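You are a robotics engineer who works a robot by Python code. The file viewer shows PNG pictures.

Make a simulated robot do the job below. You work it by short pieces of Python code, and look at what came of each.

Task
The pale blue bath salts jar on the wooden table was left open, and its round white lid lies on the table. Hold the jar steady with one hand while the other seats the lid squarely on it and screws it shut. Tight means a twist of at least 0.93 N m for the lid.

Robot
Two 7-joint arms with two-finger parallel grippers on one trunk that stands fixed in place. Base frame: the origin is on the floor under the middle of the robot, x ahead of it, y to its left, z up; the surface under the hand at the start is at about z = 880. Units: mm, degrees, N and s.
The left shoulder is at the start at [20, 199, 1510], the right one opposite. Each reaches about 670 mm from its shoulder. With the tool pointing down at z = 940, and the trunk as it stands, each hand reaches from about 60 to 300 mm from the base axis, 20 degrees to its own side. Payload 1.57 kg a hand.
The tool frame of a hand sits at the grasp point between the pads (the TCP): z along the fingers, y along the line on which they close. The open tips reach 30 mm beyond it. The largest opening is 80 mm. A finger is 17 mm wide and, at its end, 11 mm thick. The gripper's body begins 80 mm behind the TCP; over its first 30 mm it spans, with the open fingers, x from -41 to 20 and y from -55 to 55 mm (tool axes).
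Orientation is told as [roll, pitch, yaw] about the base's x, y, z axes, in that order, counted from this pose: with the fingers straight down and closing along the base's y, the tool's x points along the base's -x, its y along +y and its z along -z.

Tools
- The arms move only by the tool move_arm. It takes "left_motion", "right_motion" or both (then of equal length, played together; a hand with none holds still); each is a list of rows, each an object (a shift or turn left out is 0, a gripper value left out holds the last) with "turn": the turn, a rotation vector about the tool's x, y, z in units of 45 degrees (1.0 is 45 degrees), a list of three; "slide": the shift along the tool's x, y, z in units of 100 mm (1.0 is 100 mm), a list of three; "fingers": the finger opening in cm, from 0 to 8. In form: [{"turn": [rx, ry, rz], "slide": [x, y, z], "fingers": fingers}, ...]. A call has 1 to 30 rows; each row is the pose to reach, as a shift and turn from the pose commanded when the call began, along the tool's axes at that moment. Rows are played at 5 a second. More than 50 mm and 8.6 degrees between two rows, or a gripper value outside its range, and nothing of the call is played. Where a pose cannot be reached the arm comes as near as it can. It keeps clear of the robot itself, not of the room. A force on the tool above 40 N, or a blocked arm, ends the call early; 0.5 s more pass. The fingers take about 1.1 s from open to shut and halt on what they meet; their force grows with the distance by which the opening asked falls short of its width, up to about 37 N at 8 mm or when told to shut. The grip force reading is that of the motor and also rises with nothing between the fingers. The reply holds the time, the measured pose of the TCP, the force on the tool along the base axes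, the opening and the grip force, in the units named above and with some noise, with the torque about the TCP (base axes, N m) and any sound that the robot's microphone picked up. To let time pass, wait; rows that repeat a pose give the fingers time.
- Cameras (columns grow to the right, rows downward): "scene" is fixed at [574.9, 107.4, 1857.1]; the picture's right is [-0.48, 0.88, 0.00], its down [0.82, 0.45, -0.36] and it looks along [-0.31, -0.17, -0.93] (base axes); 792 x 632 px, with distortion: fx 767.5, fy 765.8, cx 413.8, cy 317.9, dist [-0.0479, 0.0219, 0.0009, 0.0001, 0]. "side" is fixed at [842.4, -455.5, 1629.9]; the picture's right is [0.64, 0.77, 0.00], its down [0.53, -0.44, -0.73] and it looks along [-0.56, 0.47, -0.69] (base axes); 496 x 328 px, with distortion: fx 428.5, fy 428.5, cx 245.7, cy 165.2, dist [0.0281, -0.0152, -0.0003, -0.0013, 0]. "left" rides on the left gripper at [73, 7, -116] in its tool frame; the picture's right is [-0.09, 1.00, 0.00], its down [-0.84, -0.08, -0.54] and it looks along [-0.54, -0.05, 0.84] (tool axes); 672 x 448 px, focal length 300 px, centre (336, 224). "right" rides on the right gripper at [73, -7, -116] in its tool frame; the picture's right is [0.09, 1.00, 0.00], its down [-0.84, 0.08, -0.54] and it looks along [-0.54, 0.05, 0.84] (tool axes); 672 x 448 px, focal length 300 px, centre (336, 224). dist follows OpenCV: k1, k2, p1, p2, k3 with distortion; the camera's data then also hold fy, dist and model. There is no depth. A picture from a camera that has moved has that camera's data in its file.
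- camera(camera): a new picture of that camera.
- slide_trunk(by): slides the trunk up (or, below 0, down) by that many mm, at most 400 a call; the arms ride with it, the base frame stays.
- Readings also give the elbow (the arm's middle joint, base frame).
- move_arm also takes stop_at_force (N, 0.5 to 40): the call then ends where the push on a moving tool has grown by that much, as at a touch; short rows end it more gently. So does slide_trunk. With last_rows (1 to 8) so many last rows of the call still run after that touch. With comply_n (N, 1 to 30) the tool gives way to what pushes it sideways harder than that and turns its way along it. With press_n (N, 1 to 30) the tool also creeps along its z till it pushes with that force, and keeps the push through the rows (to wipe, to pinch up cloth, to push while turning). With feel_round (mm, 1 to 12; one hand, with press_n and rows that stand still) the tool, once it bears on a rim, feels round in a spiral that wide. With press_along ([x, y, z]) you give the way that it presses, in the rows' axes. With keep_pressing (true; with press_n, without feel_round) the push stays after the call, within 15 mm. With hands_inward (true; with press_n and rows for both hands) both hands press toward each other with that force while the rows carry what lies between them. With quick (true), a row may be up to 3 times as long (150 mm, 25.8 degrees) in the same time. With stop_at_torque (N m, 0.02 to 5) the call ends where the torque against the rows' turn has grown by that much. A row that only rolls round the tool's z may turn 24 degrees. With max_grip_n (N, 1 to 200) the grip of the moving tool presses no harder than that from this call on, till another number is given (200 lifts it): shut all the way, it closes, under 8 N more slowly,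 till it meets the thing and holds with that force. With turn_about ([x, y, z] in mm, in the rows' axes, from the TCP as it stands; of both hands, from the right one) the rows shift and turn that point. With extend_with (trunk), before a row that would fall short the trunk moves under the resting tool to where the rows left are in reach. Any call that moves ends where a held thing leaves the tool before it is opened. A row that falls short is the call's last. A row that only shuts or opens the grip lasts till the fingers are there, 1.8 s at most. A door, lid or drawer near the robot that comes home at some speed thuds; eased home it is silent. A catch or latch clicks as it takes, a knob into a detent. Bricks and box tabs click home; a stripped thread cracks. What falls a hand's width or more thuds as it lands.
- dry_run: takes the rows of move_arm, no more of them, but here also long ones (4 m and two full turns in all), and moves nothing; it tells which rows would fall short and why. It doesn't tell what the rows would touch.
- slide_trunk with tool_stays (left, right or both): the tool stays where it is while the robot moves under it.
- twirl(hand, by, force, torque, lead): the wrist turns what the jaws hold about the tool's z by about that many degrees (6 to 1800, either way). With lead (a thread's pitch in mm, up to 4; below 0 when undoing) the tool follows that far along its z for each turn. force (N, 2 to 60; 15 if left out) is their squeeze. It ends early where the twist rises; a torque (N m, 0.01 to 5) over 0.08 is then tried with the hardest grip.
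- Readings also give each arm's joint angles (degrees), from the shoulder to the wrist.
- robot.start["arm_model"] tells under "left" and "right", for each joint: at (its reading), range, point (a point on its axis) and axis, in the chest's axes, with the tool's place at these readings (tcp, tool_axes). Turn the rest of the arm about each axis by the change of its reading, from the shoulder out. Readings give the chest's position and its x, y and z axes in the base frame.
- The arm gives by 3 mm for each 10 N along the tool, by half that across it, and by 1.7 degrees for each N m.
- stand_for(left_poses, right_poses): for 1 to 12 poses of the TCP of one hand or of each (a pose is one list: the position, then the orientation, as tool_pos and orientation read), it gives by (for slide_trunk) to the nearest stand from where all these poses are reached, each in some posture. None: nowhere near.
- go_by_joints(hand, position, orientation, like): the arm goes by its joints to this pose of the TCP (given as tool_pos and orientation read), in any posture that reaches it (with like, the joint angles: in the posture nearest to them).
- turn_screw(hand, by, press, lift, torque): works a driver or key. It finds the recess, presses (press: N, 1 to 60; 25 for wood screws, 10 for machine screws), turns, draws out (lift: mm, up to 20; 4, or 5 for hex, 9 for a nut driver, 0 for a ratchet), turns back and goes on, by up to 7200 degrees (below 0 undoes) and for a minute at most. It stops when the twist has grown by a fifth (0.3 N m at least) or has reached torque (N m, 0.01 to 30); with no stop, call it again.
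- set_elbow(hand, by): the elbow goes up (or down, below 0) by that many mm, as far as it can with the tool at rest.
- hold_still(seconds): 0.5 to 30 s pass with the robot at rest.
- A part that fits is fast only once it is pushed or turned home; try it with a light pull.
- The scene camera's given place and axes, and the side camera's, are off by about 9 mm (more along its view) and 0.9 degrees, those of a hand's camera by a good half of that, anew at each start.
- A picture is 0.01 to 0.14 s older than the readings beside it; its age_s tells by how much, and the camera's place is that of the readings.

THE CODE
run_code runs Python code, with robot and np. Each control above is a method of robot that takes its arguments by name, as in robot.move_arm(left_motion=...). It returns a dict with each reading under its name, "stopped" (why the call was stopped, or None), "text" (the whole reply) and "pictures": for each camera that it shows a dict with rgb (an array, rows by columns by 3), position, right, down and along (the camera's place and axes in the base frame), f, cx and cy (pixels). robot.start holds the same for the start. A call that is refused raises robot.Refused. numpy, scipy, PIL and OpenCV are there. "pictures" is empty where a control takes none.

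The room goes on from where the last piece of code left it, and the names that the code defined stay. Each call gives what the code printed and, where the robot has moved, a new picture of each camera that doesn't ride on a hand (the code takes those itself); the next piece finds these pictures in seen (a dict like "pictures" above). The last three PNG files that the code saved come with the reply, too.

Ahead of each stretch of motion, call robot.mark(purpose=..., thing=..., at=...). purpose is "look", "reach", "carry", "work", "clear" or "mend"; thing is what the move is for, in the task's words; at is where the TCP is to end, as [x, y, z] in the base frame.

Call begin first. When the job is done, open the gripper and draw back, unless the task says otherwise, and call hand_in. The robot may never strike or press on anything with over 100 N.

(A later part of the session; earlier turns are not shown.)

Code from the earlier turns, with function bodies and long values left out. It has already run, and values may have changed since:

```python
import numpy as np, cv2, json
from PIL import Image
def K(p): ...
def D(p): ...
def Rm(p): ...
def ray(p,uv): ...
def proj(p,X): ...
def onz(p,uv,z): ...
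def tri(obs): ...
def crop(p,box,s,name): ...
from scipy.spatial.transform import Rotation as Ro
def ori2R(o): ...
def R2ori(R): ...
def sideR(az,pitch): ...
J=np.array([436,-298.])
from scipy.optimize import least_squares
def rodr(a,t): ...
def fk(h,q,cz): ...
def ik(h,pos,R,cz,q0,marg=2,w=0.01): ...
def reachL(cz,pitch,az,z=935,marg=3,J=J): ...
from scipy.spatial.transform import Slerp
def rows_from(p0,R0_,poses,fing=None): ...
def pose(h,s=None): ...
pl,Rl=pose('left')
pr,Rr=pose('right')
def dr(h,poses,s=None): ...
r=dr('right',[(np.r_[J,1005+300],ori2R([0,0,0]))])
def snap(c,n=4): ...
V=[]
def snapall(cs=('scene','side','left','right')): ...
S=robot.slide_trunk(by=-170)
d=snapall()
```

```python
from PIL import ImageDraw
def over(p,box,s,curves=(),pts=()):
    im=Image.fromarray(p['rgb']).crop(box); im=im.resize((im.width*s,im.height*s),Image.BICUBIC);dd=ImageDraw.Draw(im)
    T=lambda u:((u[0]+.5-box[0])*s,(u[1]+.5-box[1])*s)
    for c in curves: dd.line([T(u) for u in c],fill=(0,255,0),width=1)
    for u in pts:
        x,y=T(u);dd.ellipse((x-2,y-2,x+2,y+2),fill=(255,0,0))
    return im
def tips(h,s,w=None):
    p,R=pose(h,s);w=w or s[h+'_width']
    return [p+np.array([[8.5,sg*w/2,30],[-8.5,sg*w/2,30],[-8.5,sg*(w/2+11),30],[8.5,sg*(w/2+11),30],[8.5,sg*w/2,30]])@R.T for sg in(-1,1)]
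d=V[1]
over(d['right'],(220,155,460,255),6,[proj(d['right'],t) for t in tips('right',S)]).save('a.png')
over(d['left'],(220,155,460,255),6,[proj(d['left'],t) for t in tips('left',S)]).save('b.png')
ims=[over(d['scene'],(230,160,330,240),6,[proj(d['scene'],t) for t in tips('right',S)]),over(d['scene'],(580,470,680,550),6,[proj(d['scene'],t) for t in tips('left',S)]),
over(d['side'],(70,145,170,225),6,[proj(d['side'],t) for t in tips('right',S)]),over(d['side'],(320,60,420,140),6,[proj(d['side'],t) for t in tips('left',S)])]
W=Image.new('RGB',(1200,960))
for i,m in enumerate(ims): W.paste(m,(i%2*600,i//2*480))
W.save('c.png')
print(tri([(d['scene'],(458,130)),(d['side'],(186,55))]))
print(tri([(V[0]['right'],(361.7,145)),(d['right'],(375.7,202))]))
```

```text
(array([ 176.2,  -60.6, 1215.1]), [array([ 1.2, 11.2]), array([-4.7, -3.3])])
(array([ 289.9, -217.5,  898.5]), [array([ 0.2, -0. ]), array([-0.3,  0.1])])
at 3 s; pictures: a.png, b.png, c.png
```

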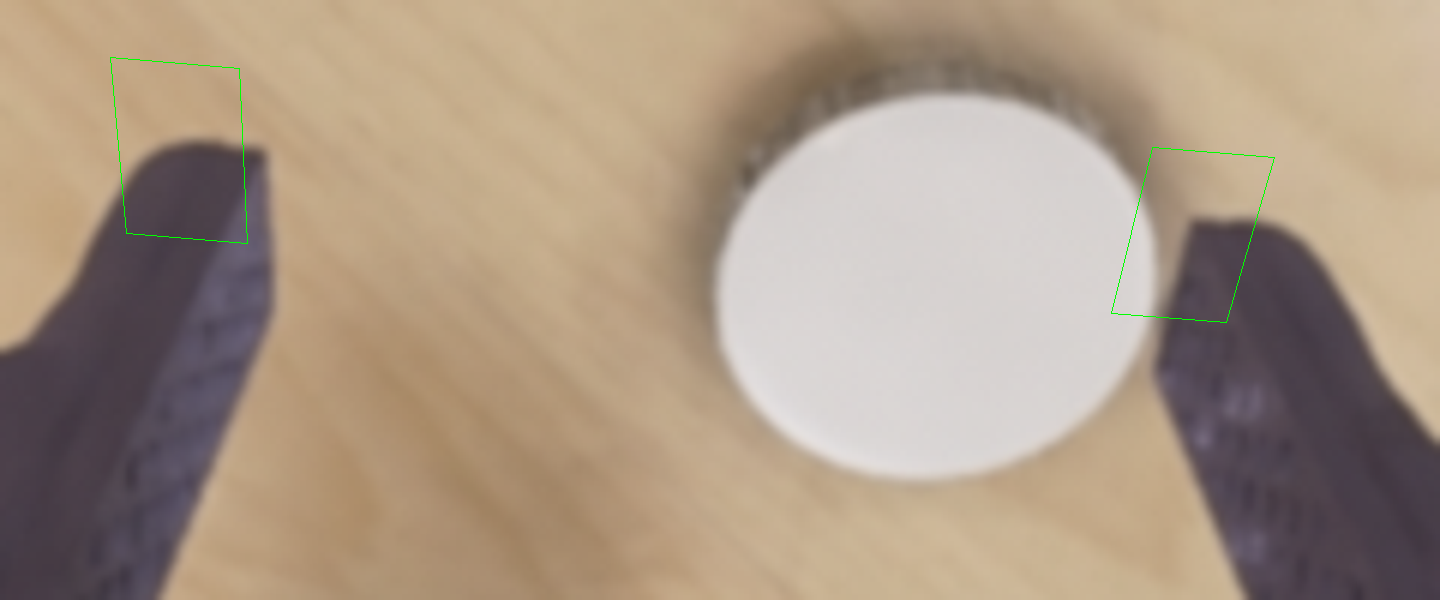

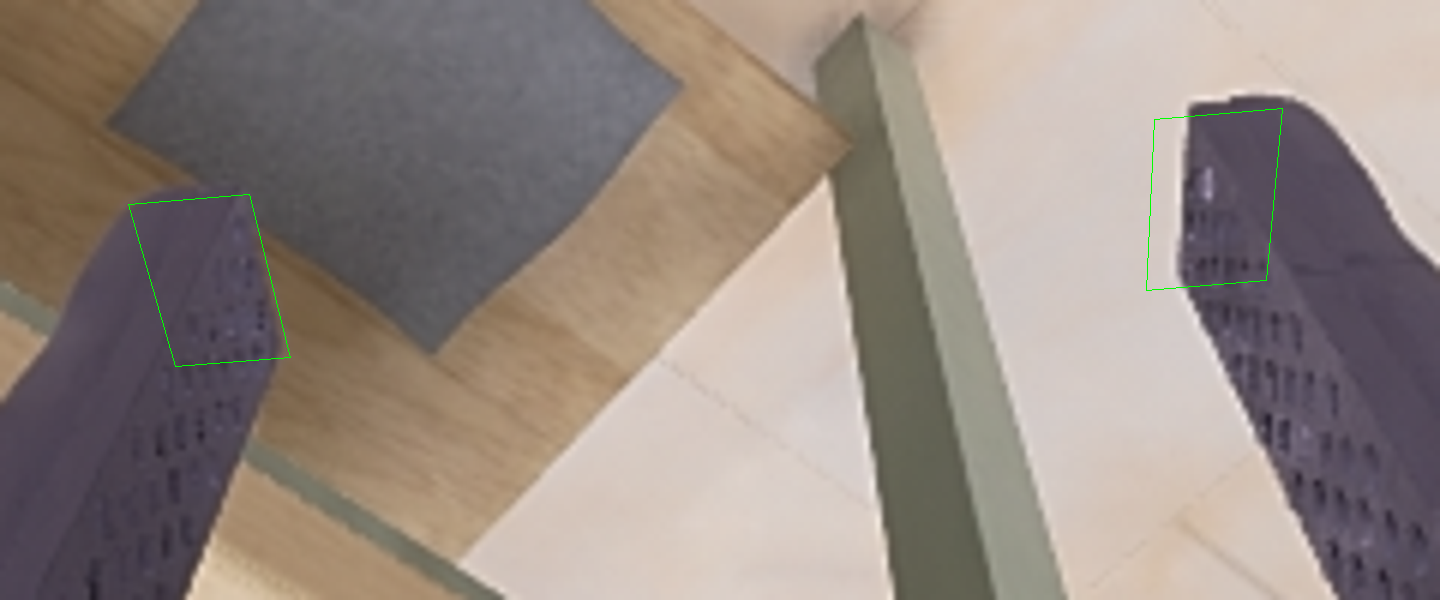

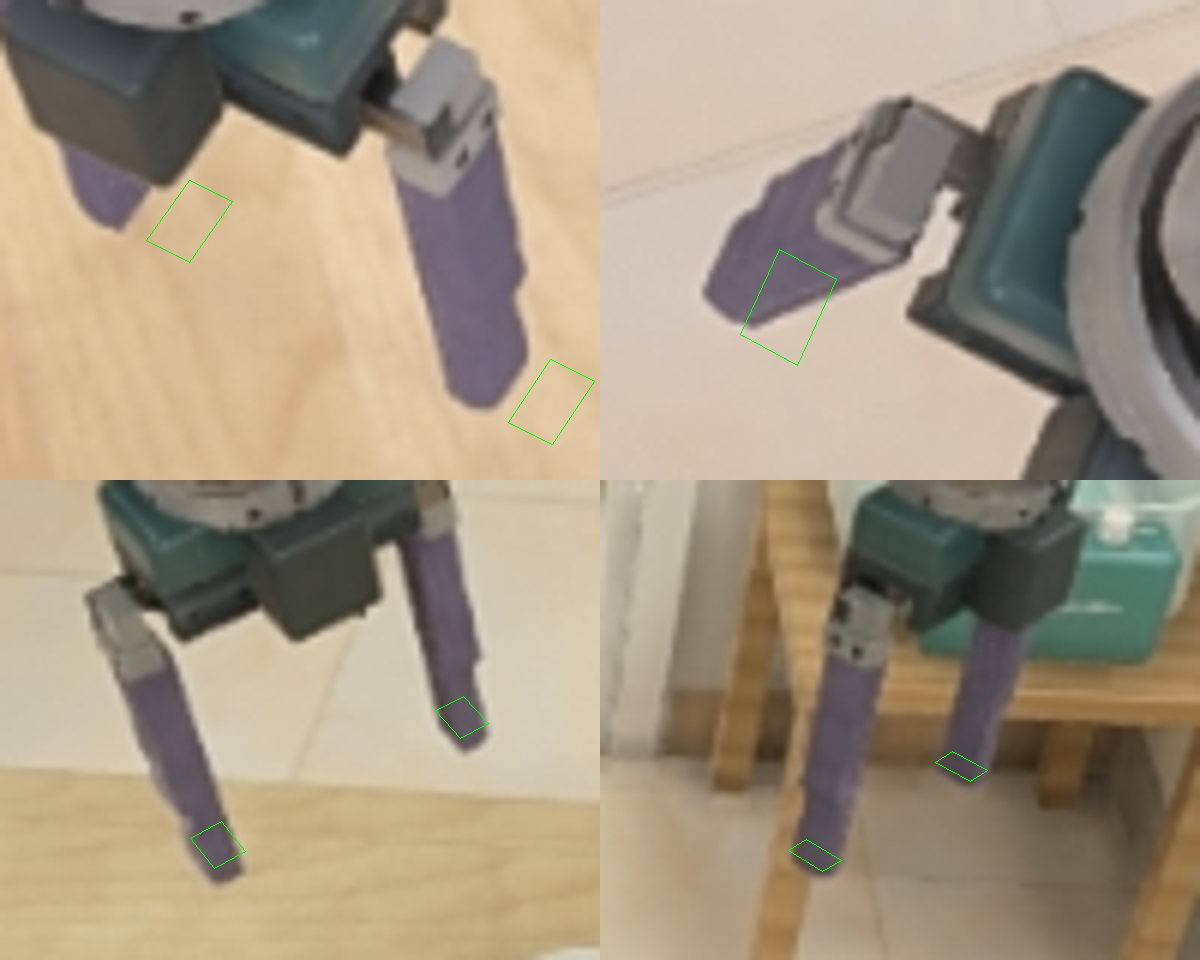

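```python
from scipy.ndimage import map_coordinates, gaussian_filter
TH=np.radians(np.arange(0,360,10))
def circ(c,r,th=TH): return np.c_[c[0]+r*np.cos(th),c[1]+r*np.sin(th),np.full(len(th),c[2])]
def edges(p,uv,w=3,ch=2,sign=-1,ming=4,closed=True):
    g=gaussian_filter(p['rgb'][...,ch].astype(float) if isinstance(ch,int) else p['rgb'].astype(float)@np.array(ch,float),0.5)
    t=np.roll(uv,-1,0)-np.roll(uv,1,0) if closed else np.gradient(uv,axis=0)
    n=np.c_[t[:,1],-t[:,0]];n/=np.linalg.norm(n,axis=1)[:,None]
    if ((uv-uv.mean(0))*n).sum()<0:n=-n
    s=np.arange(-w,w+.01,.1);out=[]
    for u,nn in zip(uv,n):
        q=u+s[:,None]*nn;v=map_coordinates(g,[q[:,1],q[:,0]],order=3);dv=sign*np.gradient(v,.1);i=dv.argmax()
        if dv[i]>ming and 0<i<len(s)-1: out.append(q[i])
    return np.array(out)
E={}
ims=[]
for key,(i,c,uv,z,r) in {'lid0':(0,'right',(361.7,145),895,30.5),'lid1':(1,'right',(375.7,202),895,30.5),'lids':(1,'scene',(294.5,286.5),895,32),'lidd':(1,'side',(165.3,235.2),895,32),
   'rim0':(0,'right',(300,258.5),981,29),'rims':(1,'scene',(171.3,324.9),981,29),'rimd':(1,'side',(165.7,276),981,29)}.items():
    p=V[i][c];c0=proj(p,circ(onz(p,uv,z),r))
    e=edges(p,c0,w=3) if key[0]=='l' else edges(p,c0,w=2.5,ch=0,sign=1)
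    E[key]=(i,c,e);b=(int(uv[0])-45,int(uv[1])-45,int(uv[0])+45,int(uv[1])+45)
    ims.append(over(p,b,4,[],e))
W=Image.new('RGB',(1440,720))
for i,m in enumerate(ims): W.paste(m,(i%4*360,i//4*360))
W.save('c.png')
```

```text
at 3 s; pictures: c.png
```

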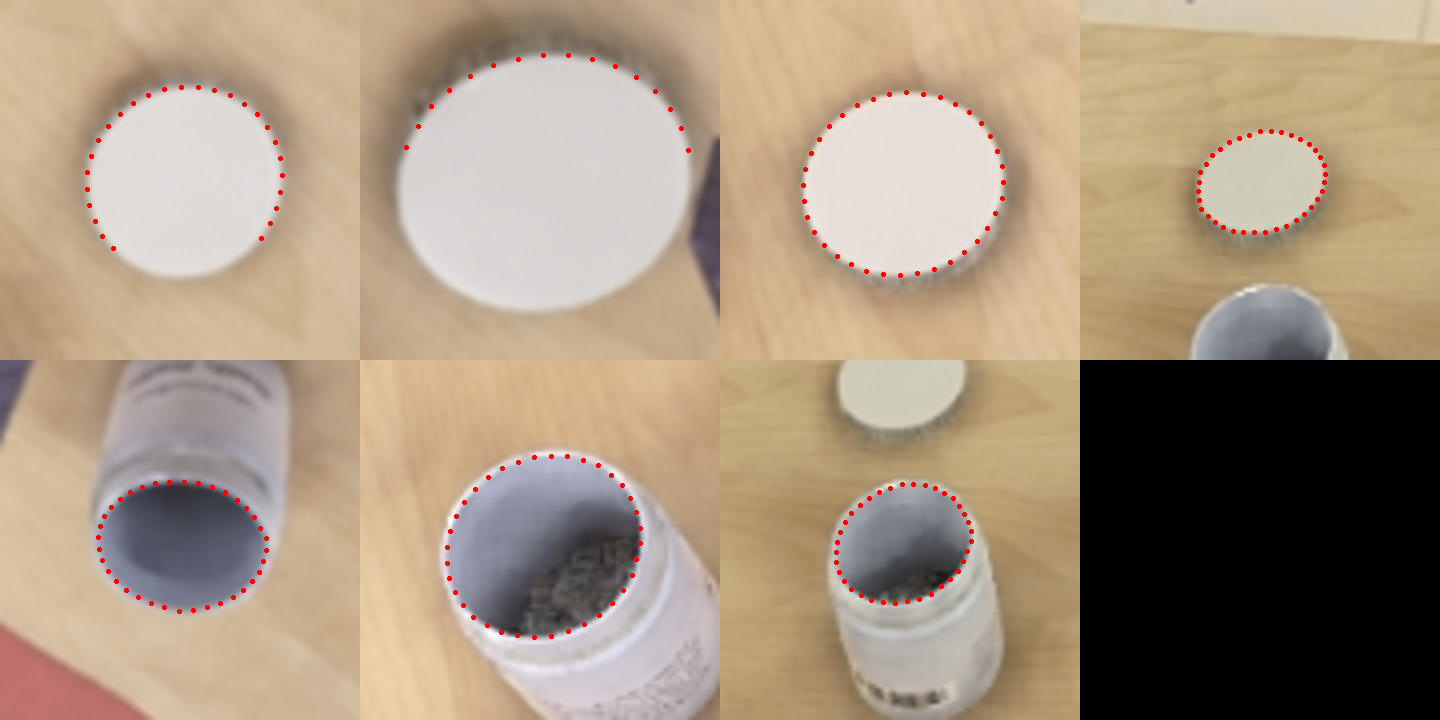

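```python
for key,(i,c,uv,z,r) in {'lid0':(0,'right',(361.7,145),895,32.5),'lid1':(1,'right',(375.7,203.5),895,32.5)}.items():
    p=V[i][c];E[key]=(i,c,edges(p,proj(p,circ(onz(p,uv,z),r)),w=3))
def corr(p,x):
    q=dict(p);R=Rm(p);q['position']=p['position']+R.T@x[:3];R2=Ro.from_rotvec(np.radians(x[3:6])).as_matrix()@R
    q['right'],q['down'],q['along']=R2;return q
def onzs(p,uv,z):
    x=cv2.undistortPoints(np.array(uv,float)[:,None],K(p),D(p))[:,0];d=np.c_[x,np.ones(len(x))]@Rm(p)
    return p['position']+d*((z-p['position'][2])/d[:,2])[:,None]
def circres(p,e,c,r):
    X=onzs(p,e,c[2]);th=np.arctan2(X[:,1]-c[1],X[:,0]-c[0]);a=proj(p,circ(c,r,th));b=proj(p,circ(c,r,th+.01))
    t=b-a;t/=np.linalg.norm(t,axis=1)[:,None];return (e-a)[:,0]*t[:,1]-(e-a)[:,1]*t[:,0]
Z=lambda box,s,x,y:(box[0]+x/s-.5,box[1]+y/s-.5)
bx=(220,155)
# finger-tip observations: (view,cam,hand,sx,sy,dy,uv,sigma)
FT=[(1,'right','right',1,-1,0,Z(bx,6,266,150),.7),(1,'right','right',-1,-1,0,Z(bx,6,275,308),1),(1,'right','right',1,1,0,Z(bx,6,1191,218),.7),(1,'right','right',-1,1,0,Z(bx,6,1153,374),1),
    (1,'left','left',1,-1,0,Z(bx,6,244,190),1),(1,'left','left',-1,-1,0,Z(bx,6,284,345),1),(1,'left','left',1,1,0,Z(bx,6,1189,104),.7),(1,'left','left',-1,1,0,Z(bx,6,1177,274),1),
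    (1,'scene','right',-1,-1,0,Z((230,160),6,122,234),1),(1,'scene','right',-1,1,0,Z((230,160),6,448,397),1),(1,'scene','left',-1,-1,0,Z((580,470),6,145,331),1),
    (1,'side','right',-1,-1,0,Z((70,145),6,243,392),1),(1,'side','right',-1,1,0,Z((70,145),6,468,272),1),(1,'side','left',-1,-1,0,Z((320,60),6,238,390),1),(1,'side','left',-1,1,0,Z((320,60),6,368,307),1)]
PT={'pa':[(0,'right',(174,247.5)),(1,'right',(114.5,326)),(1,'scene',(22,317.5))],'pb':[(0,'right',(27,133)),(1,'scene',(16.5,166))],'rc':[(1,'scene',(111.5,618)),(0,'right',(347,346)),(0,'left',(121,298))]}
CAMS=['scene','side','left','right']
CI={'lid':[295,-222,895,32.],'rim':[436,-298,981,28.]}
def BA(verbose=True):
    names=list(CI);pn=list(PT)
    hv=sorted({(i,c) for i,c,_ in E.values() if c in('left','right')}|{(i,c) for o in PT.values() for i,c,_ in o if c in('left','right')})
    x0=np.r_[np.zeros(24),8.3,30,0,np.ravel([CI[n] for n in names]),np.ravel([tri([(V[i][c],uv) for i,c,uv in PT[n]])[0] for n in pn]),np.zeros(6*len(hv))]
    o2=27+4*len(names);o3=o2+3*len(pn)
    def f(x,show=False):
        C={c:x[6*k:6*k+6] for k,c in enumerate(CAMS)};r={}
        def cam(i,c):
            p=corr(V[i][c],C[c])
            if (i,c) in hv: k=hv.index((i,c));p=corr(p,x[o3+6*k:o3+6*k+6])
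            return p
        r['prior']=np.concatenate([C[c]/(np.array([5,5,8,.55,.55,.55])*(1 if k<2 else .6)) for k,c in enumerate(CAMS)]+[[(x[24]-8.3)/.4,(x[25]-30)/.6,x[26]/.5]])
        r['hv']=(x[o3:].reshape(-1,6)/[.4,.4,.4,.06,.06,.06]).ravel()
        a=[]
        for i,c,h,sx,sy,dy,uv,sg in FT:
            s=V[i]['S'];p,R=pose(h,s);X=p+R@[sx*x[24],sy*(s[h+'_width']/2+x[26]+dy),x[25]]
            a+=list((proj(corr(V[i][c],C[c]),X)[0]-uv)/sg)
        r['ft']=np.array(a)
        for key,(i,c,e) in E.items():
            k=names.index(key[:3]);cc=x[27+4*k:31+4*k];r[key]=circres(cam(i,c),e,cc[:3],cc[3])/1.0
        for k,n in enumerate(pn): r[n]=np.concatenate([proj(cam(i,c),x[o2+3*k:o2+3*k+3])[0]-uv for i,c,uv in PT[n]])
        if show: print({k:round(float(np.sqrt((v**2).mean())),2) for k,v in r.items()})
        return np.concatenate(list(r.values()))
    s=least_squares(f,x0,loss='soft_l1',f_scale=2);x=s.x;sd=np.sqrt(np.diag(np.linalg.inv(s.jac.T@s.jac)))
    C={c:x[6*k:6*k+6] for k,c in enumerate(CAMS)}
    if verbose:
        f(x,True)
        for k,c in enumerate(CAMS): print(c,C[c].round(2).tolist(),sd[6*k:6*k+6].round(2).tolist())
        print('finger',x[24:27])
        for k,n in enumerate(names): print(n,x[27+4*k:31+4*k],sd[27+4*k:31+4*k])
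        for k,n in enumerate(pn): print(n,x[o2+3*k:o2+3*k+3])
    return C,{n:x[27+4*k:31+4*k] for k,n in enumerate(names)}
C,G=BA()
print({k:v for k,v in robot.camera(camera='right').items() if k!='pictures'})
```

```text
{'prior': 0.8, 'hv': 0.25, 'ft': 0.33, 'lid0': 0.17, 'lid1': 0.14, 'lids': 0.17, 'lidd': 0.12, 'rim0': 0.26, 'rims': 0.19, 'rimd': 0.18, 'pa': 0.4, 'pb': 0.21, 'rc': 0.23}
scene [3.24, 5.02, 5.21, 0.03, -0.5, -0.16] [3.5, 3.72, 2.01, 0.22, 0.21, 0.13]
side [-0.8, -3.39, 1.0, -0.12, -0.03, -0.34] [3.31, 3.97, 2.76, 0.24, 0.19, 0.19]
left [-1.73, 0.86, 4.19, -0.04, -0.2, -0.11] [0.7, 0.84, 1.51, 0.26, 0.21, 0.22]
right [-2.69, -7.0, -0.73, 0.32, 0.14, -0.5] [0.59, 0.7, 1.25, 0.2, 0.18, 0.18]
finger [ 8.1 29.9  0.7]
lid [ 290.  -219.9  891.7   33.9] [0.6 0.6 1.3 0.1]
rim [ 430.5 -294.9  977.1   29.3] [0.7 0.7 1.3 0.2]
pa [ 503.5 -526.2  880.4]
pb [ 316.7 -691.3  876.3]
rc [ 755.4 -190.4  883. ]
{'stopped': None, 'text': 'taken', 'taken': ''}
at 3 s; pictures: none, as the robot has not moved
```

```python
TT=np.radians(np.arange(0,361,5))
l=G['lid'];j=G['rim']
ims=[]
for i,c,s in [(1,'right',7),(1,'scene',10),(1,'side',14)]:
    p=corr(V[i][c],C[c]);u=proj(p,l[:3])[0].astype(int);h=300//s
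    ims.append(over(p,(u[0]-h,u[1]-h,u[0]+h,u[1]+h),s,[proj(p,circ([l[0],l[1],z],l[3],TT)) for z in(l[2],l[2]-14)]))
W=Image.new('RGB',(1800,600))
for i,m in enumerate(ims): W.paste(m,(i*600,0))
W.save('a.png')
ims=[]
for i,c,s in [(1,'right',5),(1,'scene',7),(1,'side',8)]:
    p=corr(V[i][c],C[c]);u=proj(p,j[:3]-[0,0,50])[0].astype(int);h=300//s
    ims.append(over(p,(u[0]-h,u[1]-h,u[0]+h,u[1]+h),s,[proj(p,circ([j[0],j[1],z],r,TT)) for z,r in((j[2],31),(j[2]-20,34),(880,34))]))
W=Image.new('RGB',(1800,600))
for i,m in enumerate(ims): W.paste(m,(i*600,0))
W.save('b.png')
```

```text
at 3 s; pictures: a.png, b.png
```

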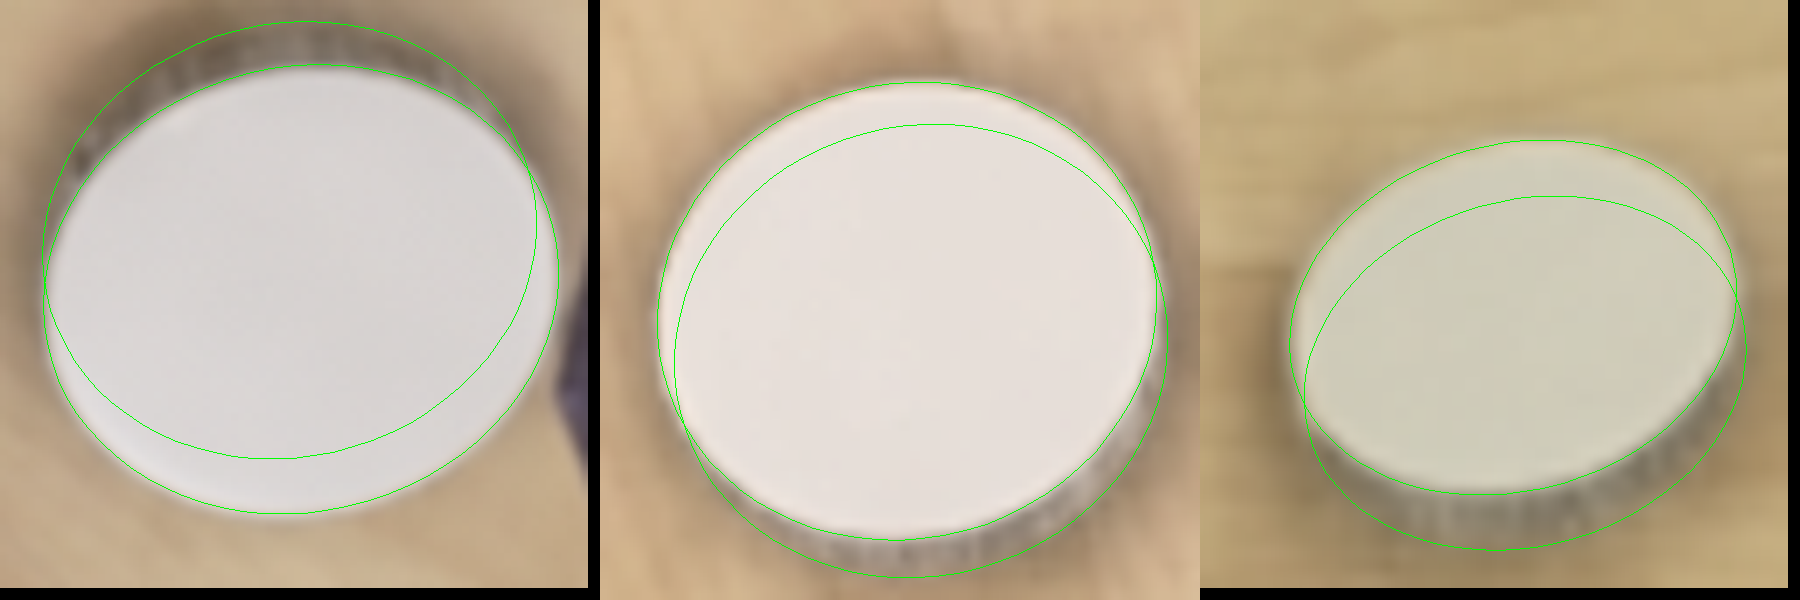

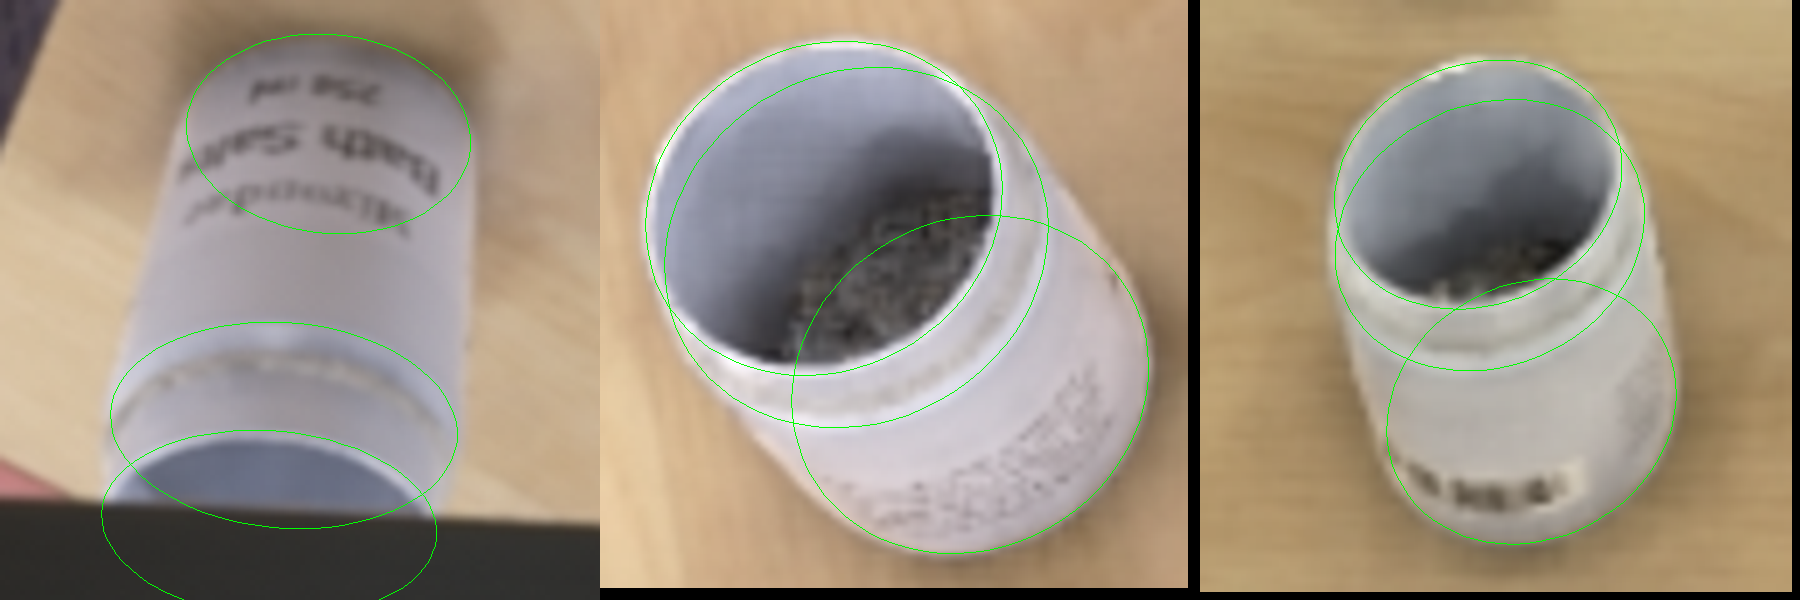

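```python
J=G['rim'][:2].copy();L=G['lid'][:2].copy()
for cz in [1100,1130,1145]:
  dz=1340-cz
  for az,pitch,z in [(-58,10,935),(-62,10,935),(-62,15,935),(-62,20,935),(-66,15,935)]:
    R=sideR(az,pitch);g=np.r_[J,z+dz]
    poses=[(g-b*R[:,2],R) for b in [110,80,50,25,0]]
    print(cz,az,pitch,dr('left',poses)['text'][:130])
  poses=[(np.r_[L,912],ori2R([0,0,150])),(np.r_[300,-320,1100],ori2R([0,0,150])),(np.r_[330,-310,1018+dz],ori2R([0,0,150])),(np.r_[J,1018+dz],ori2R([0,0,150]))]+[(np.r_[J,1000+dz],ori2R([0,0,y])) for y in [150,100,50,0,-50,-100,-150]]
  print(cz,'R',dr('right',poses)['text'][:170])
```

```text
1100 -58 10 left hand would fall short: row 5 (row 5: the arm would meet the robot's body; short by 11.0 mm and 0.0 degrees; the last pose is 
1100 -62 10 left hand would fall short: row 5 (row 5: joint 2 at its end (1 is at the shoulder); short by 11.0 mm and 0.0 degrees; the last po
1100 -62 15 left hand would fall short: row 3, 4, 5 (row 3: the arm would meet the robot's body; short by 11.0 mm and 0.0 degrees; the last po
1100 -62 20 left hand would fall short: row 2, 3, 4, 5 (row 2: the arm would meet the robot's body; short by 7.0 mm and 0.0 degrees; no clear 
1100 -66 15 left hand would fall short: row 5 (row 5: joint 2 at its end (1 is at the shoulder); short by 11.0 mm and 0.0 degrees; no clear po
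1100 R right hand would fall short: row 3, 4, 5, 6, 7, 8, 9, 10, 11 (row 3: the arm would meet the robot's body; short by 62.0 mm and 0.0 degrees; the last pose is in reach with
1130 -58 10 left hand would fall short: row 5 (row 5: the arm would meet the robot's body; short by 21.0 mm and 0.0 degrees; the last pose is 
1130 -62 10 left hand would fall short: row 5 (row 5: the arm is stretched; short by 21.0 mm and 0.0 degrees; the last pose is in reach with t
1130 -62 15 left hand would fall short: row 5 (row 5: joint 2 at its end (1 is at the shoulder); short by 18.0 mm and 0.0 degrees; the last po
1130 -62 20 left hand would fall short: row 3, 4, 5 (row 3: the arm would meet the robot's body; short by 21.0 mm and 0.0 degrees; no clear po
1130 -66 15 left hand would fall short: row 5 (row 5: joint 2 at its end (1 is at the shoulder); short by 21.0 mm and 0.0 degrees; the last po
1130 R right hand would fall short: row 3, 4 (row 3: the arm would meet the robot's body; short by 27.0 mm and 0.0 degrees; another posture of the arm reaches the last pose; wit
1145 -58 10 left hand would fall short: row 5 (row 5: the arm is stretched; short by 26.0 mm and 0.0 degrees; the last pose is in reach with t
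1145 -62 10 left hand would fall short: row 4, 5 (row 4: the arm would meet the robot's body; short by 3.0 mm and 0.0 degrees; the last pose i
1145 -62 15 left hand would fall short: row 5 (row 5: joint 2 at its end (1 is at the shoulder); short by 23.0 mm and 0.0 degrees; the last po
1145 -62 20 left hand would fall short: row 3, 4, 5 (row 3: the arm would meet the robot's body; short by 19.0 mm and 0.0 degrees; no clear po
1145 -66 15 left hand would fall short: row 5 (row 5: the arm is stretched; short by 26.0 mm and 0.0 degrees; the last pose is in reach with t
1145 R right hand would fall short: row 3 (row 3: the arm would meet the robot's body; short by 9.0 mm and 0.0 degrees; another posture of the arm reaches the last pose; with ex
at 3 s; pictures: scene, side
```

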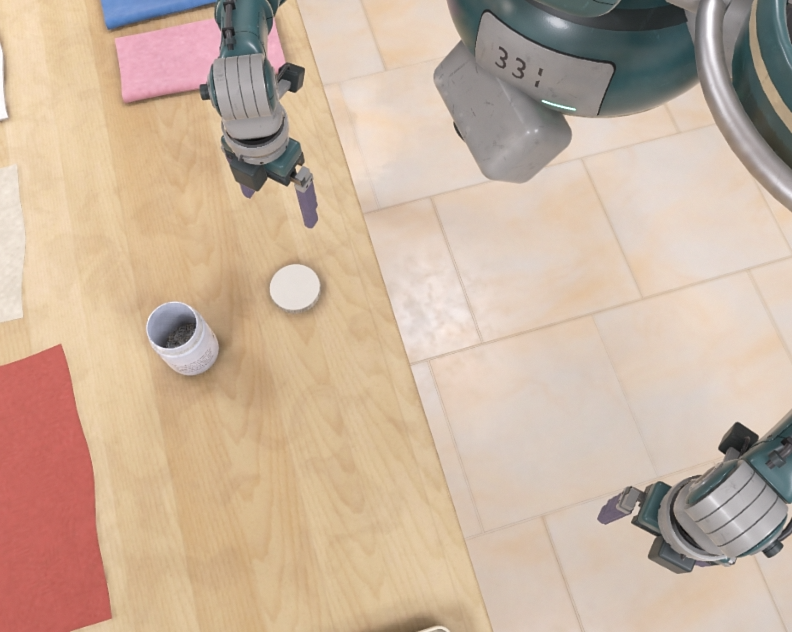

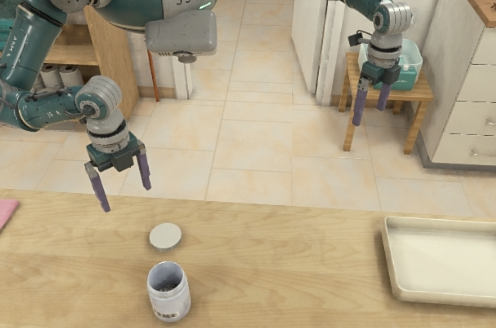

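```python
def ease(n,a=.25):
    t=np.linspace(0,1,2001);v=np.minimum(1,np.minimum(t,1-t)/a);v=np.sin(v*np.pi/2)**2*.9+.1;s=np.cumsum(v);s=(s-s[0])/(s[-1]-s[0])
    return np.interp(np.arange(1,n+1)/n,t,s)
def bez(ps,s):
    ps=[np.array(p,float) for p in ps]
    while len(ps)>1: ps=[a+(b-a)*s for a,b in zip(ps,ps[1:])]
    return ps[0]
def path(h,ctrl,R1,n,rend=1.,rstart=0.):
    p0,Ra=pose(h);sl=Slerp([0,1],Ro.from_matrix([Ra,R1]))
    return [(bez([p0]+list(ctrl),s),sl(np.clip((s-rstart)/(rend-rstart),0,1)).as_matrix()) for s in ease(n)]
def steps(h,ps):
    q=[pose(h)]+ps
    return max(np.linalg.norm(a[0]-b[0]) for a,b in zip(q,q[1:])),max(np.degrees(Ro.from_matrix(a[1].T@b[1]).magnitude()) for a,b in zip(q,q[1:]))
RL=sideR(-62,10);g=np.r_[J,932]-12*RL[:,2];up=np.array([0,0,240.])
for wait,azw in [([375,-60,965],-58),([360,-70,965],-62),([390,-30,965],-55)]:
  for dv in [(-15,35),(-8,37),(-20,32)]:
    g2=g+np.r_[dv,0]
    seq=[(np.array(wait)+up,sideR(azw,10)),(g-90*RL[:,2]+up,RL),(g-45*RL[:,2]+up,RL),(g+up,RL),(g2+up,RL),(g2+up-[0,0,35],RL),(g2+up-[0,0,70],RL),(g2+up-[0,0,70]-50*RL[:,2],RL),(g2+up-[0,0,70]-100*RL[:,2],RL)]
    print(wait,dv,dr('left',seq)['text'][:150])
J2=J+[-15,35]
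seq=[(np.r_[L,950],ori2R([0,0,90])),(np.r_[L,910],ori2R([0,0,90])),(np.r_[295,-330,945],ori2R([0,0,130])),(np.r_[295,-330,945+120],ori2R([0,0,130])),(np.r_[295,-330,945+240],ori2R([0,0,130])),(np.r_[350,-300,1020+170],ori2R([0,0,145])),(np.r_[J2,1018+170],ori2R([0,0,160]))]+[(np.r_[J2,1000+170],ori2R([0,0,y])) for y in [160,120,80,40,0,-40,-80,-120,-150,-160,-170]]
print(dr('right',seq)['text'])
```

```text
[375, -60, 965] (-15, 35) every row is in reach
[375, -60, 965] (-8, 37) every row is in reach
[375, -60, 965] (-20, 32) every row is in reach
[360, -70, 965] (-15, 35) every row is in reach
[360, -70, 965] (-8, 37) every row is in reach
[360, -70, 965] (-20, 32) every row is in reach
[390, -30, 965] (-15, 35) every row is in reach
[390, -30, 965] (-8, 37) every row is in reach
[390, -30, 965] (-20, 32) every row is in reach
right hand would fall short: row 17, 18 (row 17: joint 6, 7 at its end (1 is at the shoulder); short by 2.0 mm and 12.0 degrees; another posture of the arm reaches the last pose; with extend_with the robot looks for a place from which the rows are in reach)
at 3 s; pictures: scene, side
```

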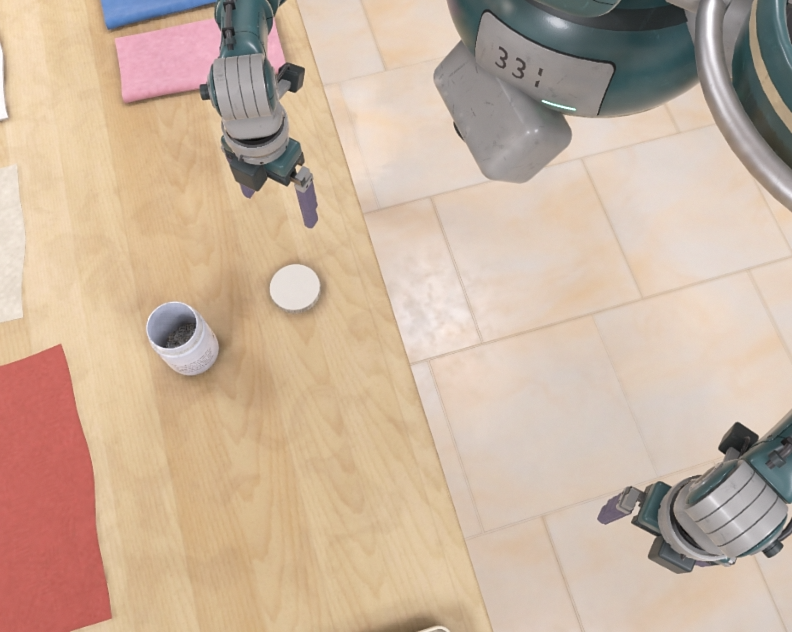

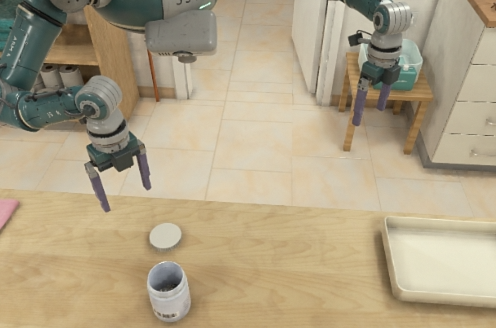

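```python
def mv(left=None,right=None,lf=None,rf=None,dry=False,**kw):
    global S
    a={}
    if left is not None: a['left_motion']=rows_from(*pose('left'),left,lf)
    if right is not None: a['right_motion']=rows_from(*pose('right'),right,rf)
    t=robot.dry_run(**a)['text']
    if dry or t!='every row is in reach': print('DRY:',t);return False
    S=robot.move_arm(**a,**kw);print(S['text'],'\nstopped:',S['stopped']);return True
pr_=path('right',[np.r_[L,1000],np.r_[L,938]],ori2R([0,0,90]),16)
pl_=path('left',[[420,130,1170],[390,-30,1205]],sideR(-55,10),16)
print(steps('right',pr_),steps('left',pl_))
robot.mark(purpose='reach',thing='round white lid',at=[290,-220,910])
if mv(pl_,pr_):
    d=snapall()
    p=corr(d['right'],C['right'])
    over(p,(0,0,672,448),2,[proj(p,circ(l[:3],l[3],TT))]).save('r.png');Image.fromarray(d['left']['rgb']).resize((1344,896),Image.BICUBIC).save('l.png')
```

```text
(np.float64(9.934269674117976), np.float64(7.258064516129036)) (np.float64(31.226884009699084), np.float64(11.180856865702864))
Traceback (most recent call last):
  File "code15", line 14, in <module>
    if mv(pl_,pr_):
       ~~^^^^^^^^^
  File "code15", line 9, in mv
    S=robot.move_arm(**a,**kw);print(S['text'],'\nstopped:',S['stopped']);return True
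Refused: row 4 steps farther than a row can; nothing moved
at 3 s; pictures: scene, side
```

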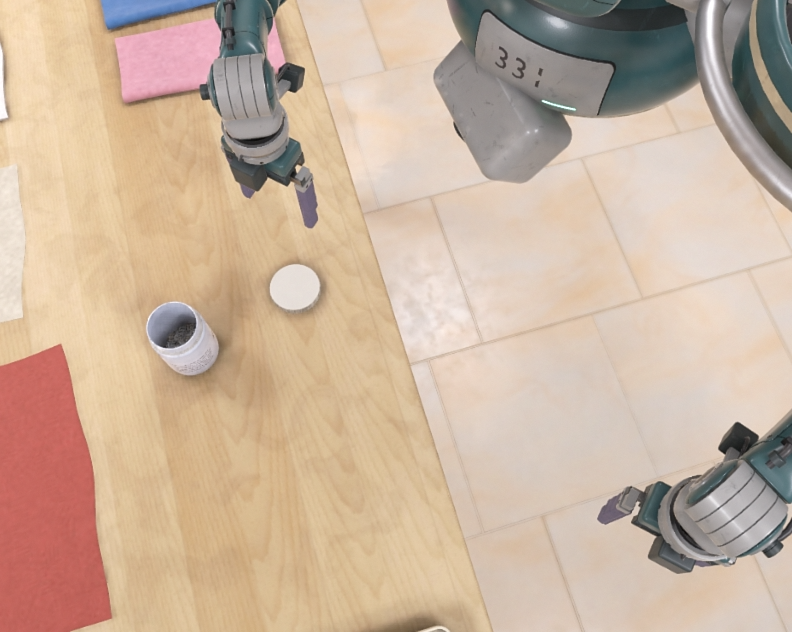

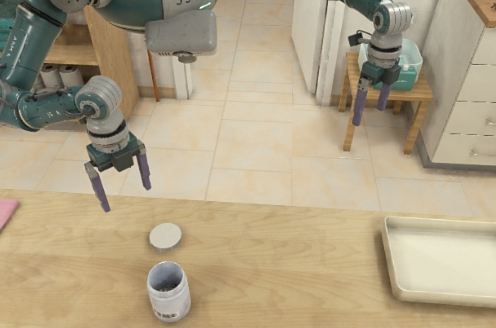

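```python
pr_=path('right',[np.r_[L,1000],np.r_[L,938]],ori2R([0,0,90]),22)
pl_=path('left',[[420,130,1170],[390,-30,1205]],sideR(-55,10),22)
print(steps('right',pr_),steps('left',pl_))
q=np.array(S['left_joint angles'])
for p_,R_ in pl_:
    q,e1,e2=ik('left',p_,R_,1340,q);print(p_,p_-210*R_[:,2],q,round(e1,1))
mv(pl_,pr_,dry=True)
```

```text
(np.float64(7.338679772573633), np.float64(5.27859237536657)) (np.float64(22.89416013126097), np.float64(8.131532265965726))
[ 398.3  293.1 1051.3] [ 399.5  295.4 1261.2] [ 60.9  46.2 -59.9  73.9  69.5 -92.1  22.7] 0.0
[ 399.   288.  1054.9] [ 402.5  295.1 1264.7] [ 61.4  45.4 -59.3  72.8  70.6 -92.9  23.8] 0.0
[ 400.1  278.6 1061.6] [ 407.7  294.7 1270.9] [ 62.3  44.1 -58.3  70.9  72.6 -94.4  25.9] 0.0
[ 401.7  264.3 1071.5] [ 414.4  294.5 1278.9] [ 63.4  42.3 -56.7  68.3  75.6 -96.3  29.4] 0.0
[ 403.4  246.4 1083.4] [ 420.9  294.5 1287.1] [ 64.4  40.4 -54.6  65.4  79.1 -98.   34.2] 0.0
[ 404.9  227.2 1095.7] [ 425.5  294.6 1293.5] [ 65.   38.7 -52.3  63.3  82.8 -99.   40. ] 0.0
[ 406.   207.9 1107.5] [ 427.5  294.3 1297.7] [ 64.8  37.6 -49.9  62.5  86.4 -99.2  46.6] 0.0
[ 406.8  188.7 1118.7] [ 426.8  293.3 1299.7] [ 63.8  37.1 -47.4  63.1  90.  -98.3  53.8] 0.0
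[ 407.2  169.5 1129.3] [ 423.5  291.2 1299.7] [ 62.1  37.  -44.8  65.3  93.4 -96.4  61.6] 0.0
[ 407.3  150.4 1139.3] [ 417.6  287.7 1297.8] [ 59.7  37.2 -42.4  68.7  96.5 -93.2  69.8] 0.0
[ 407.   131.3 1148.7] [ 409.3  282.4 1294.5] [ 56.6  37.7 -40.   73.2  99.  -88.9  78.2] 0.0
[ 406.3  112.2 1157.5] [ 398.7  275.1 1289.8] [ 53.1  38.2 -37.9  78.5 100.7 -83.4  86.6] 0.0
[ 405.3   93.2 1165.7] [ 386.   265.5 1284.2] [ 49.2  38.6 -36.1  84.4 101.3 -77.   95.2] 0.0
[ 404.    74.2 1173.4] [ 371.5  253.5 1277.8] [ 45.3  38.7 -34.7  90.6 100.5 -69.9 104. ] 0.0
[ 402.3   55.2 1180.4] [ 355.5  238.9 1270.9] [ 41.4  38.5 -34.   96.8  97.9 -62.2 113.4] 0.0
[ 400.2   36.3 1186.9] [ 338.1  221.6 1263.8] [ 37.7  37.7 -33.9 102.9  92.7 -54.5 124.1] 0.0
[ 397.7   17.5 1192.8] [ 319.8  201.6 1256.9] [ 34.   35.9 -34.  108.7  83.9 -47.8 136.6] 0.0
[ 395.2    0.1 1197.7] [ 302.3  180.8 1250.8] [ 30.   32.1 -33.4 113.5  71.8 -44.3 149.7] 0.0
[ 392.9  -13.7 1201.2] [ 288.2  162.6 1246.3] [ 26.3  27.3 -32.2 116.7  60.5 -43.9 159.6] 0.0
[ 391.3  -22.8 1203.4] [ 278.8  149.9 1243.5] [ 23.6  23.5 -31.5 118.6  52.9 -44.5 165.3] 0.0
[ 390.4  -27.7 1204.5] [ 273.8  142.8 1242.1] [ 22.2  21.2 -31.2 119.4  48.9 -45.  168. ] 0.0
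[ 390.  -30. 1205.] [ 271.4  139.4 1241.5] [ 21.5  20.1 -31.  119.8  47.1 -45.2 169.2] 0.0
DRY: every row is in reach
at 3 s; pictures: scene, side
```

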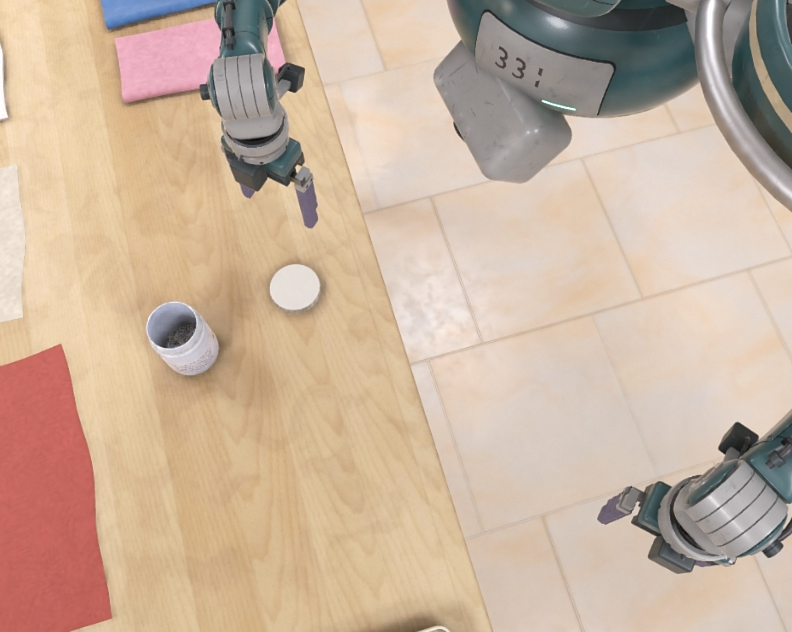

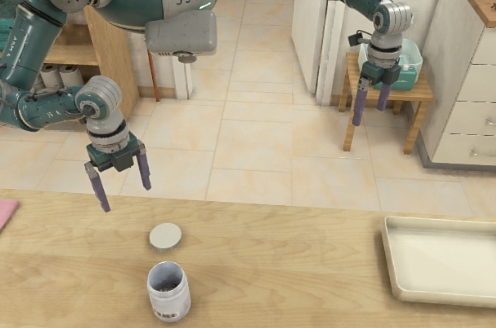

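```python
for wait,azw in [([390,-30,965],-55),([365,-55,960],-61),([375,-60,960],-58)]:
  for az,pitch in [(-62,10),(-61,7),(-60,5),(-64,7),(-58,7)]:
    RL=sideR(az,pitch);g=np.r_[J,935]-12*RL[:,2];g2=g+[-15,35,0]
    pl_=path('left',[[420,130,1170],np.array(wait)+up],sideR(azw,pitch),10)
    app=[(g-b*RL[:,2]+up,RL) for b in(150,100,60,30,10,0)]
    seq=pl_+app+[((g+g2)/2+up,RL),(g2+up,RL),(g2+up-[0,0,35],RL),(g2+up-[0,0,70],RL),(g2+up-[0,0,70]-50*RL[:,2],RL),(g2+up-[0,0,70]-100*RL[:,2],RL)]
    print(wait,az,pitch,dr('left',seq)['text'][:130],'|',dr('left',pl_+app+[(g+22*RL[:,2]+up,RL)])['text'][28:130])
```

```text
[390, -30, 965] -62 10 every row is in reach | row 17 (row 17: joint 2 at its end (1 is at the shoulder); short by 21.0 mm and 0.0 degrees; no clear 
[390, -30, 965] -61 7 every row is in reach | row 17 (row 17: joint 2 at its end (1 is at the shoulder); short by 23.0 mm and 0.0 degrees; no clear 
[390, -30, 965] -60 5 every row is in reach | row 17 (row 17: joint 2 at its end (1 is at the shoulder); short by 25.0 mm and 0.0 degrees; no clear 
[390, -30, 965] -64 7 every row is in reach | row 17 (row 17: joint 2, 7 at its end (1 is at the shoulder); short by 24.0 mm and 0.0 degrees; no cle
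[390, -30, 965] -58 7 left hand would fall short: row 11, 13, 14, 15, 16, 17, 18, 19, 20 (row 11: the arm would meet the robot's body; short by 8.0 mm a | row 11, 13, 14, 15, 16, 17 (row 11: the arm would meet the robot's body; short by 8.0 mm and 0.0 degre
[365, -55, 960] -62 10 every row is in reach | row 17 (row 17: joint 2 at its end (1 is at the shoulder); short by 21.0 mm and 0.0 degrees; no clear 
[365, -55, 960] -61 7 every row is in reach | row 17 (row 17: joint 2 at its end (1 is at the shoulder); short by 23.0 mm and 0.0 degrees; no clear 
[365, -55, 960] -60 5 every row is in reach | row 17 (row 17: joint 2 at its end (1 is at the shoulder); short by 25.0 mm and 0.0 degrees; no clear 
[365, -55, 960] -64 7 every row is in reach | row 17 (row 17: joint 2, 7 at its end (1 is at the shoulder); short by 23.0 mm and 0.0 degrees; no cle
[365, -55, 960] -58 7 left hand would fall short: row 11, 13, 14, 15, 16, 17, 18, 19, 20 (row 11: the arm would meet the robot's body; short by 6.0 mm a | row 11, 13, 14, 15, 16, 17 (row 11: the arm would meet the robot's body; short by 6.0 mm and 0.0 degre
[375, -60, 960] -62 10 every row is in reach | row 17 (row 17: joint 2 at its end (1 is at the shoulder); short by 21.0 mm and 0.0 degrees; no clear 
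[375, -60, 960] -61 7 every row is in reach | row 17 (row 17: joint 2 at its end (1 is at the shoulder); short by 22.0 mm and 0.0 degrees; no clear 
[375, -60, 960] -60 5 every row is in reach | row 17 (row 17: joint 2 at its end (1 is at the shoulder); short by 25.0 mm and 0.0 degrees; no clear 
[375, -60, 960] -64 7 every row is in reach | row 17 (row 17: joint 2, 7 at its end (1 is at the shoulder); short by 23.0 mm and 0.0 degrees; no cle
[375, -60, 960] -58 7 left hand would fall short: row 11, 13, 14, 15, 16, 17, 18, 19, 20 (row 11: the arm would meet the robot's body; short by 10.0 mm  | row 11, 13, 14, 15, 16, 17 (row 11: the arm would meet the robot's body; short by 10.0 mm and 0.0 degr
at 3 s; pictures: scene, side
```

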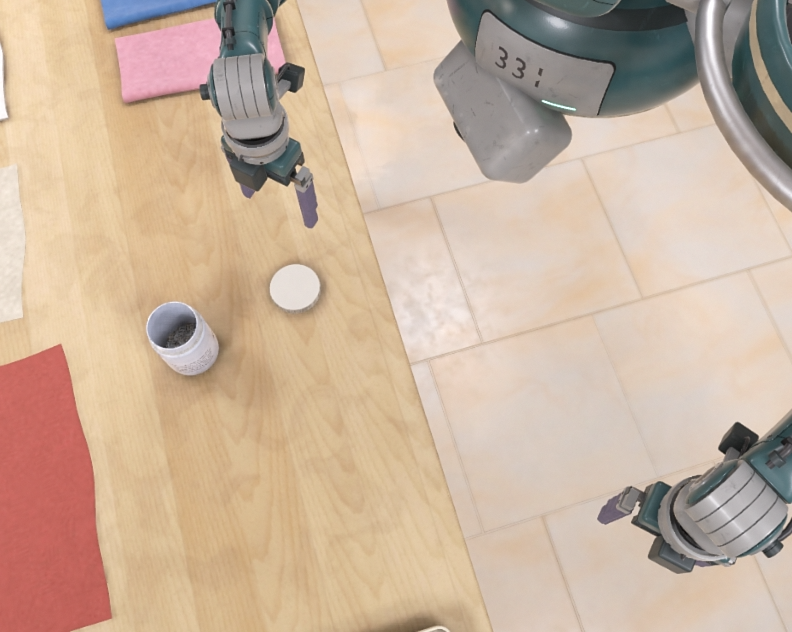

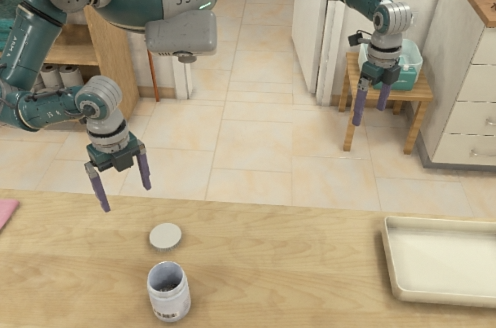

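```python
pr_=path('right',[np.r_[L,1000],np.r_[L,938]],ori2R([0,0,90]),22)
pl_=path('left',[[410,130,1180],[368,-45,1222]],sideR(-60,10),22)
print(steps('right',pr_),steps('left',pl_))
robot.mark(purpose='reach',thing='round white lid',at=[290,-220,910])
if mv(pl_,pr_):
    d=snapall()
    p=corr(d['right'],C['right'])
    over(p,(0,0,672,448),2,[proj(p,circ(l[:3],l[3],TT))]).save('r.png');Image.fromarray(d['left']['rgb']).resize((1344,896),Image.BICUBIC).save('l.png')
```

```text
(np.float64(7.338679772573633), np.float64(5.27859237536657)) (np.float64(23.71905102969005), np.float64(7.919636530220682))
t: 7.8
left_tool_pos: [366.3, -46.5, 1222.2]
left_orientation: [0.1, 80.1, 120.0]
left_ft_force: [0.7, -0.1, -0.3]
left_ft_torque: [-0.04, -0.01, 0.05]
left_width: 80.0
left_gripper_force: 0.0
left_joint angles: [24.4, 21.2, -33.6, 123.2, 49.7, -47.3, 171.3]
left_elbow: [133.3, 272.0, 1140.7]
right_tool_pos: [290.4, -220.5, 937.6]
right_orientation: [0.2, 0.0, 89.9]
right_ft_force: [0.0, -0.4, 0.1]
right_ft_torque: [-0.02, -0.01, 0.02]
right_width: 80.2
right_gripper_force: 0.0
right_joint angles: [27.2, 45.1, -52.0, 100.9, 48.8, -84.8, -46.9]
right_elbow: [119.0, -354.3, 1184.0]
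left joints allow a turn about the tool's z of: [320.0, -30.0]
right joints allow a turn about the tool's z of: [280.0, -130.0]
trunk travel left (down, up): [-715.0, 525.0]
chest position: [0.7, -0.0, 1340.6]
chest axes: [[1.0, 0.0, 0.0], [0.0, 1.0, 0.0], [0.0, 0.0, 1.0]] 
stopped: None
at 8 s; pictures: scene, side, r.png, l.png
```

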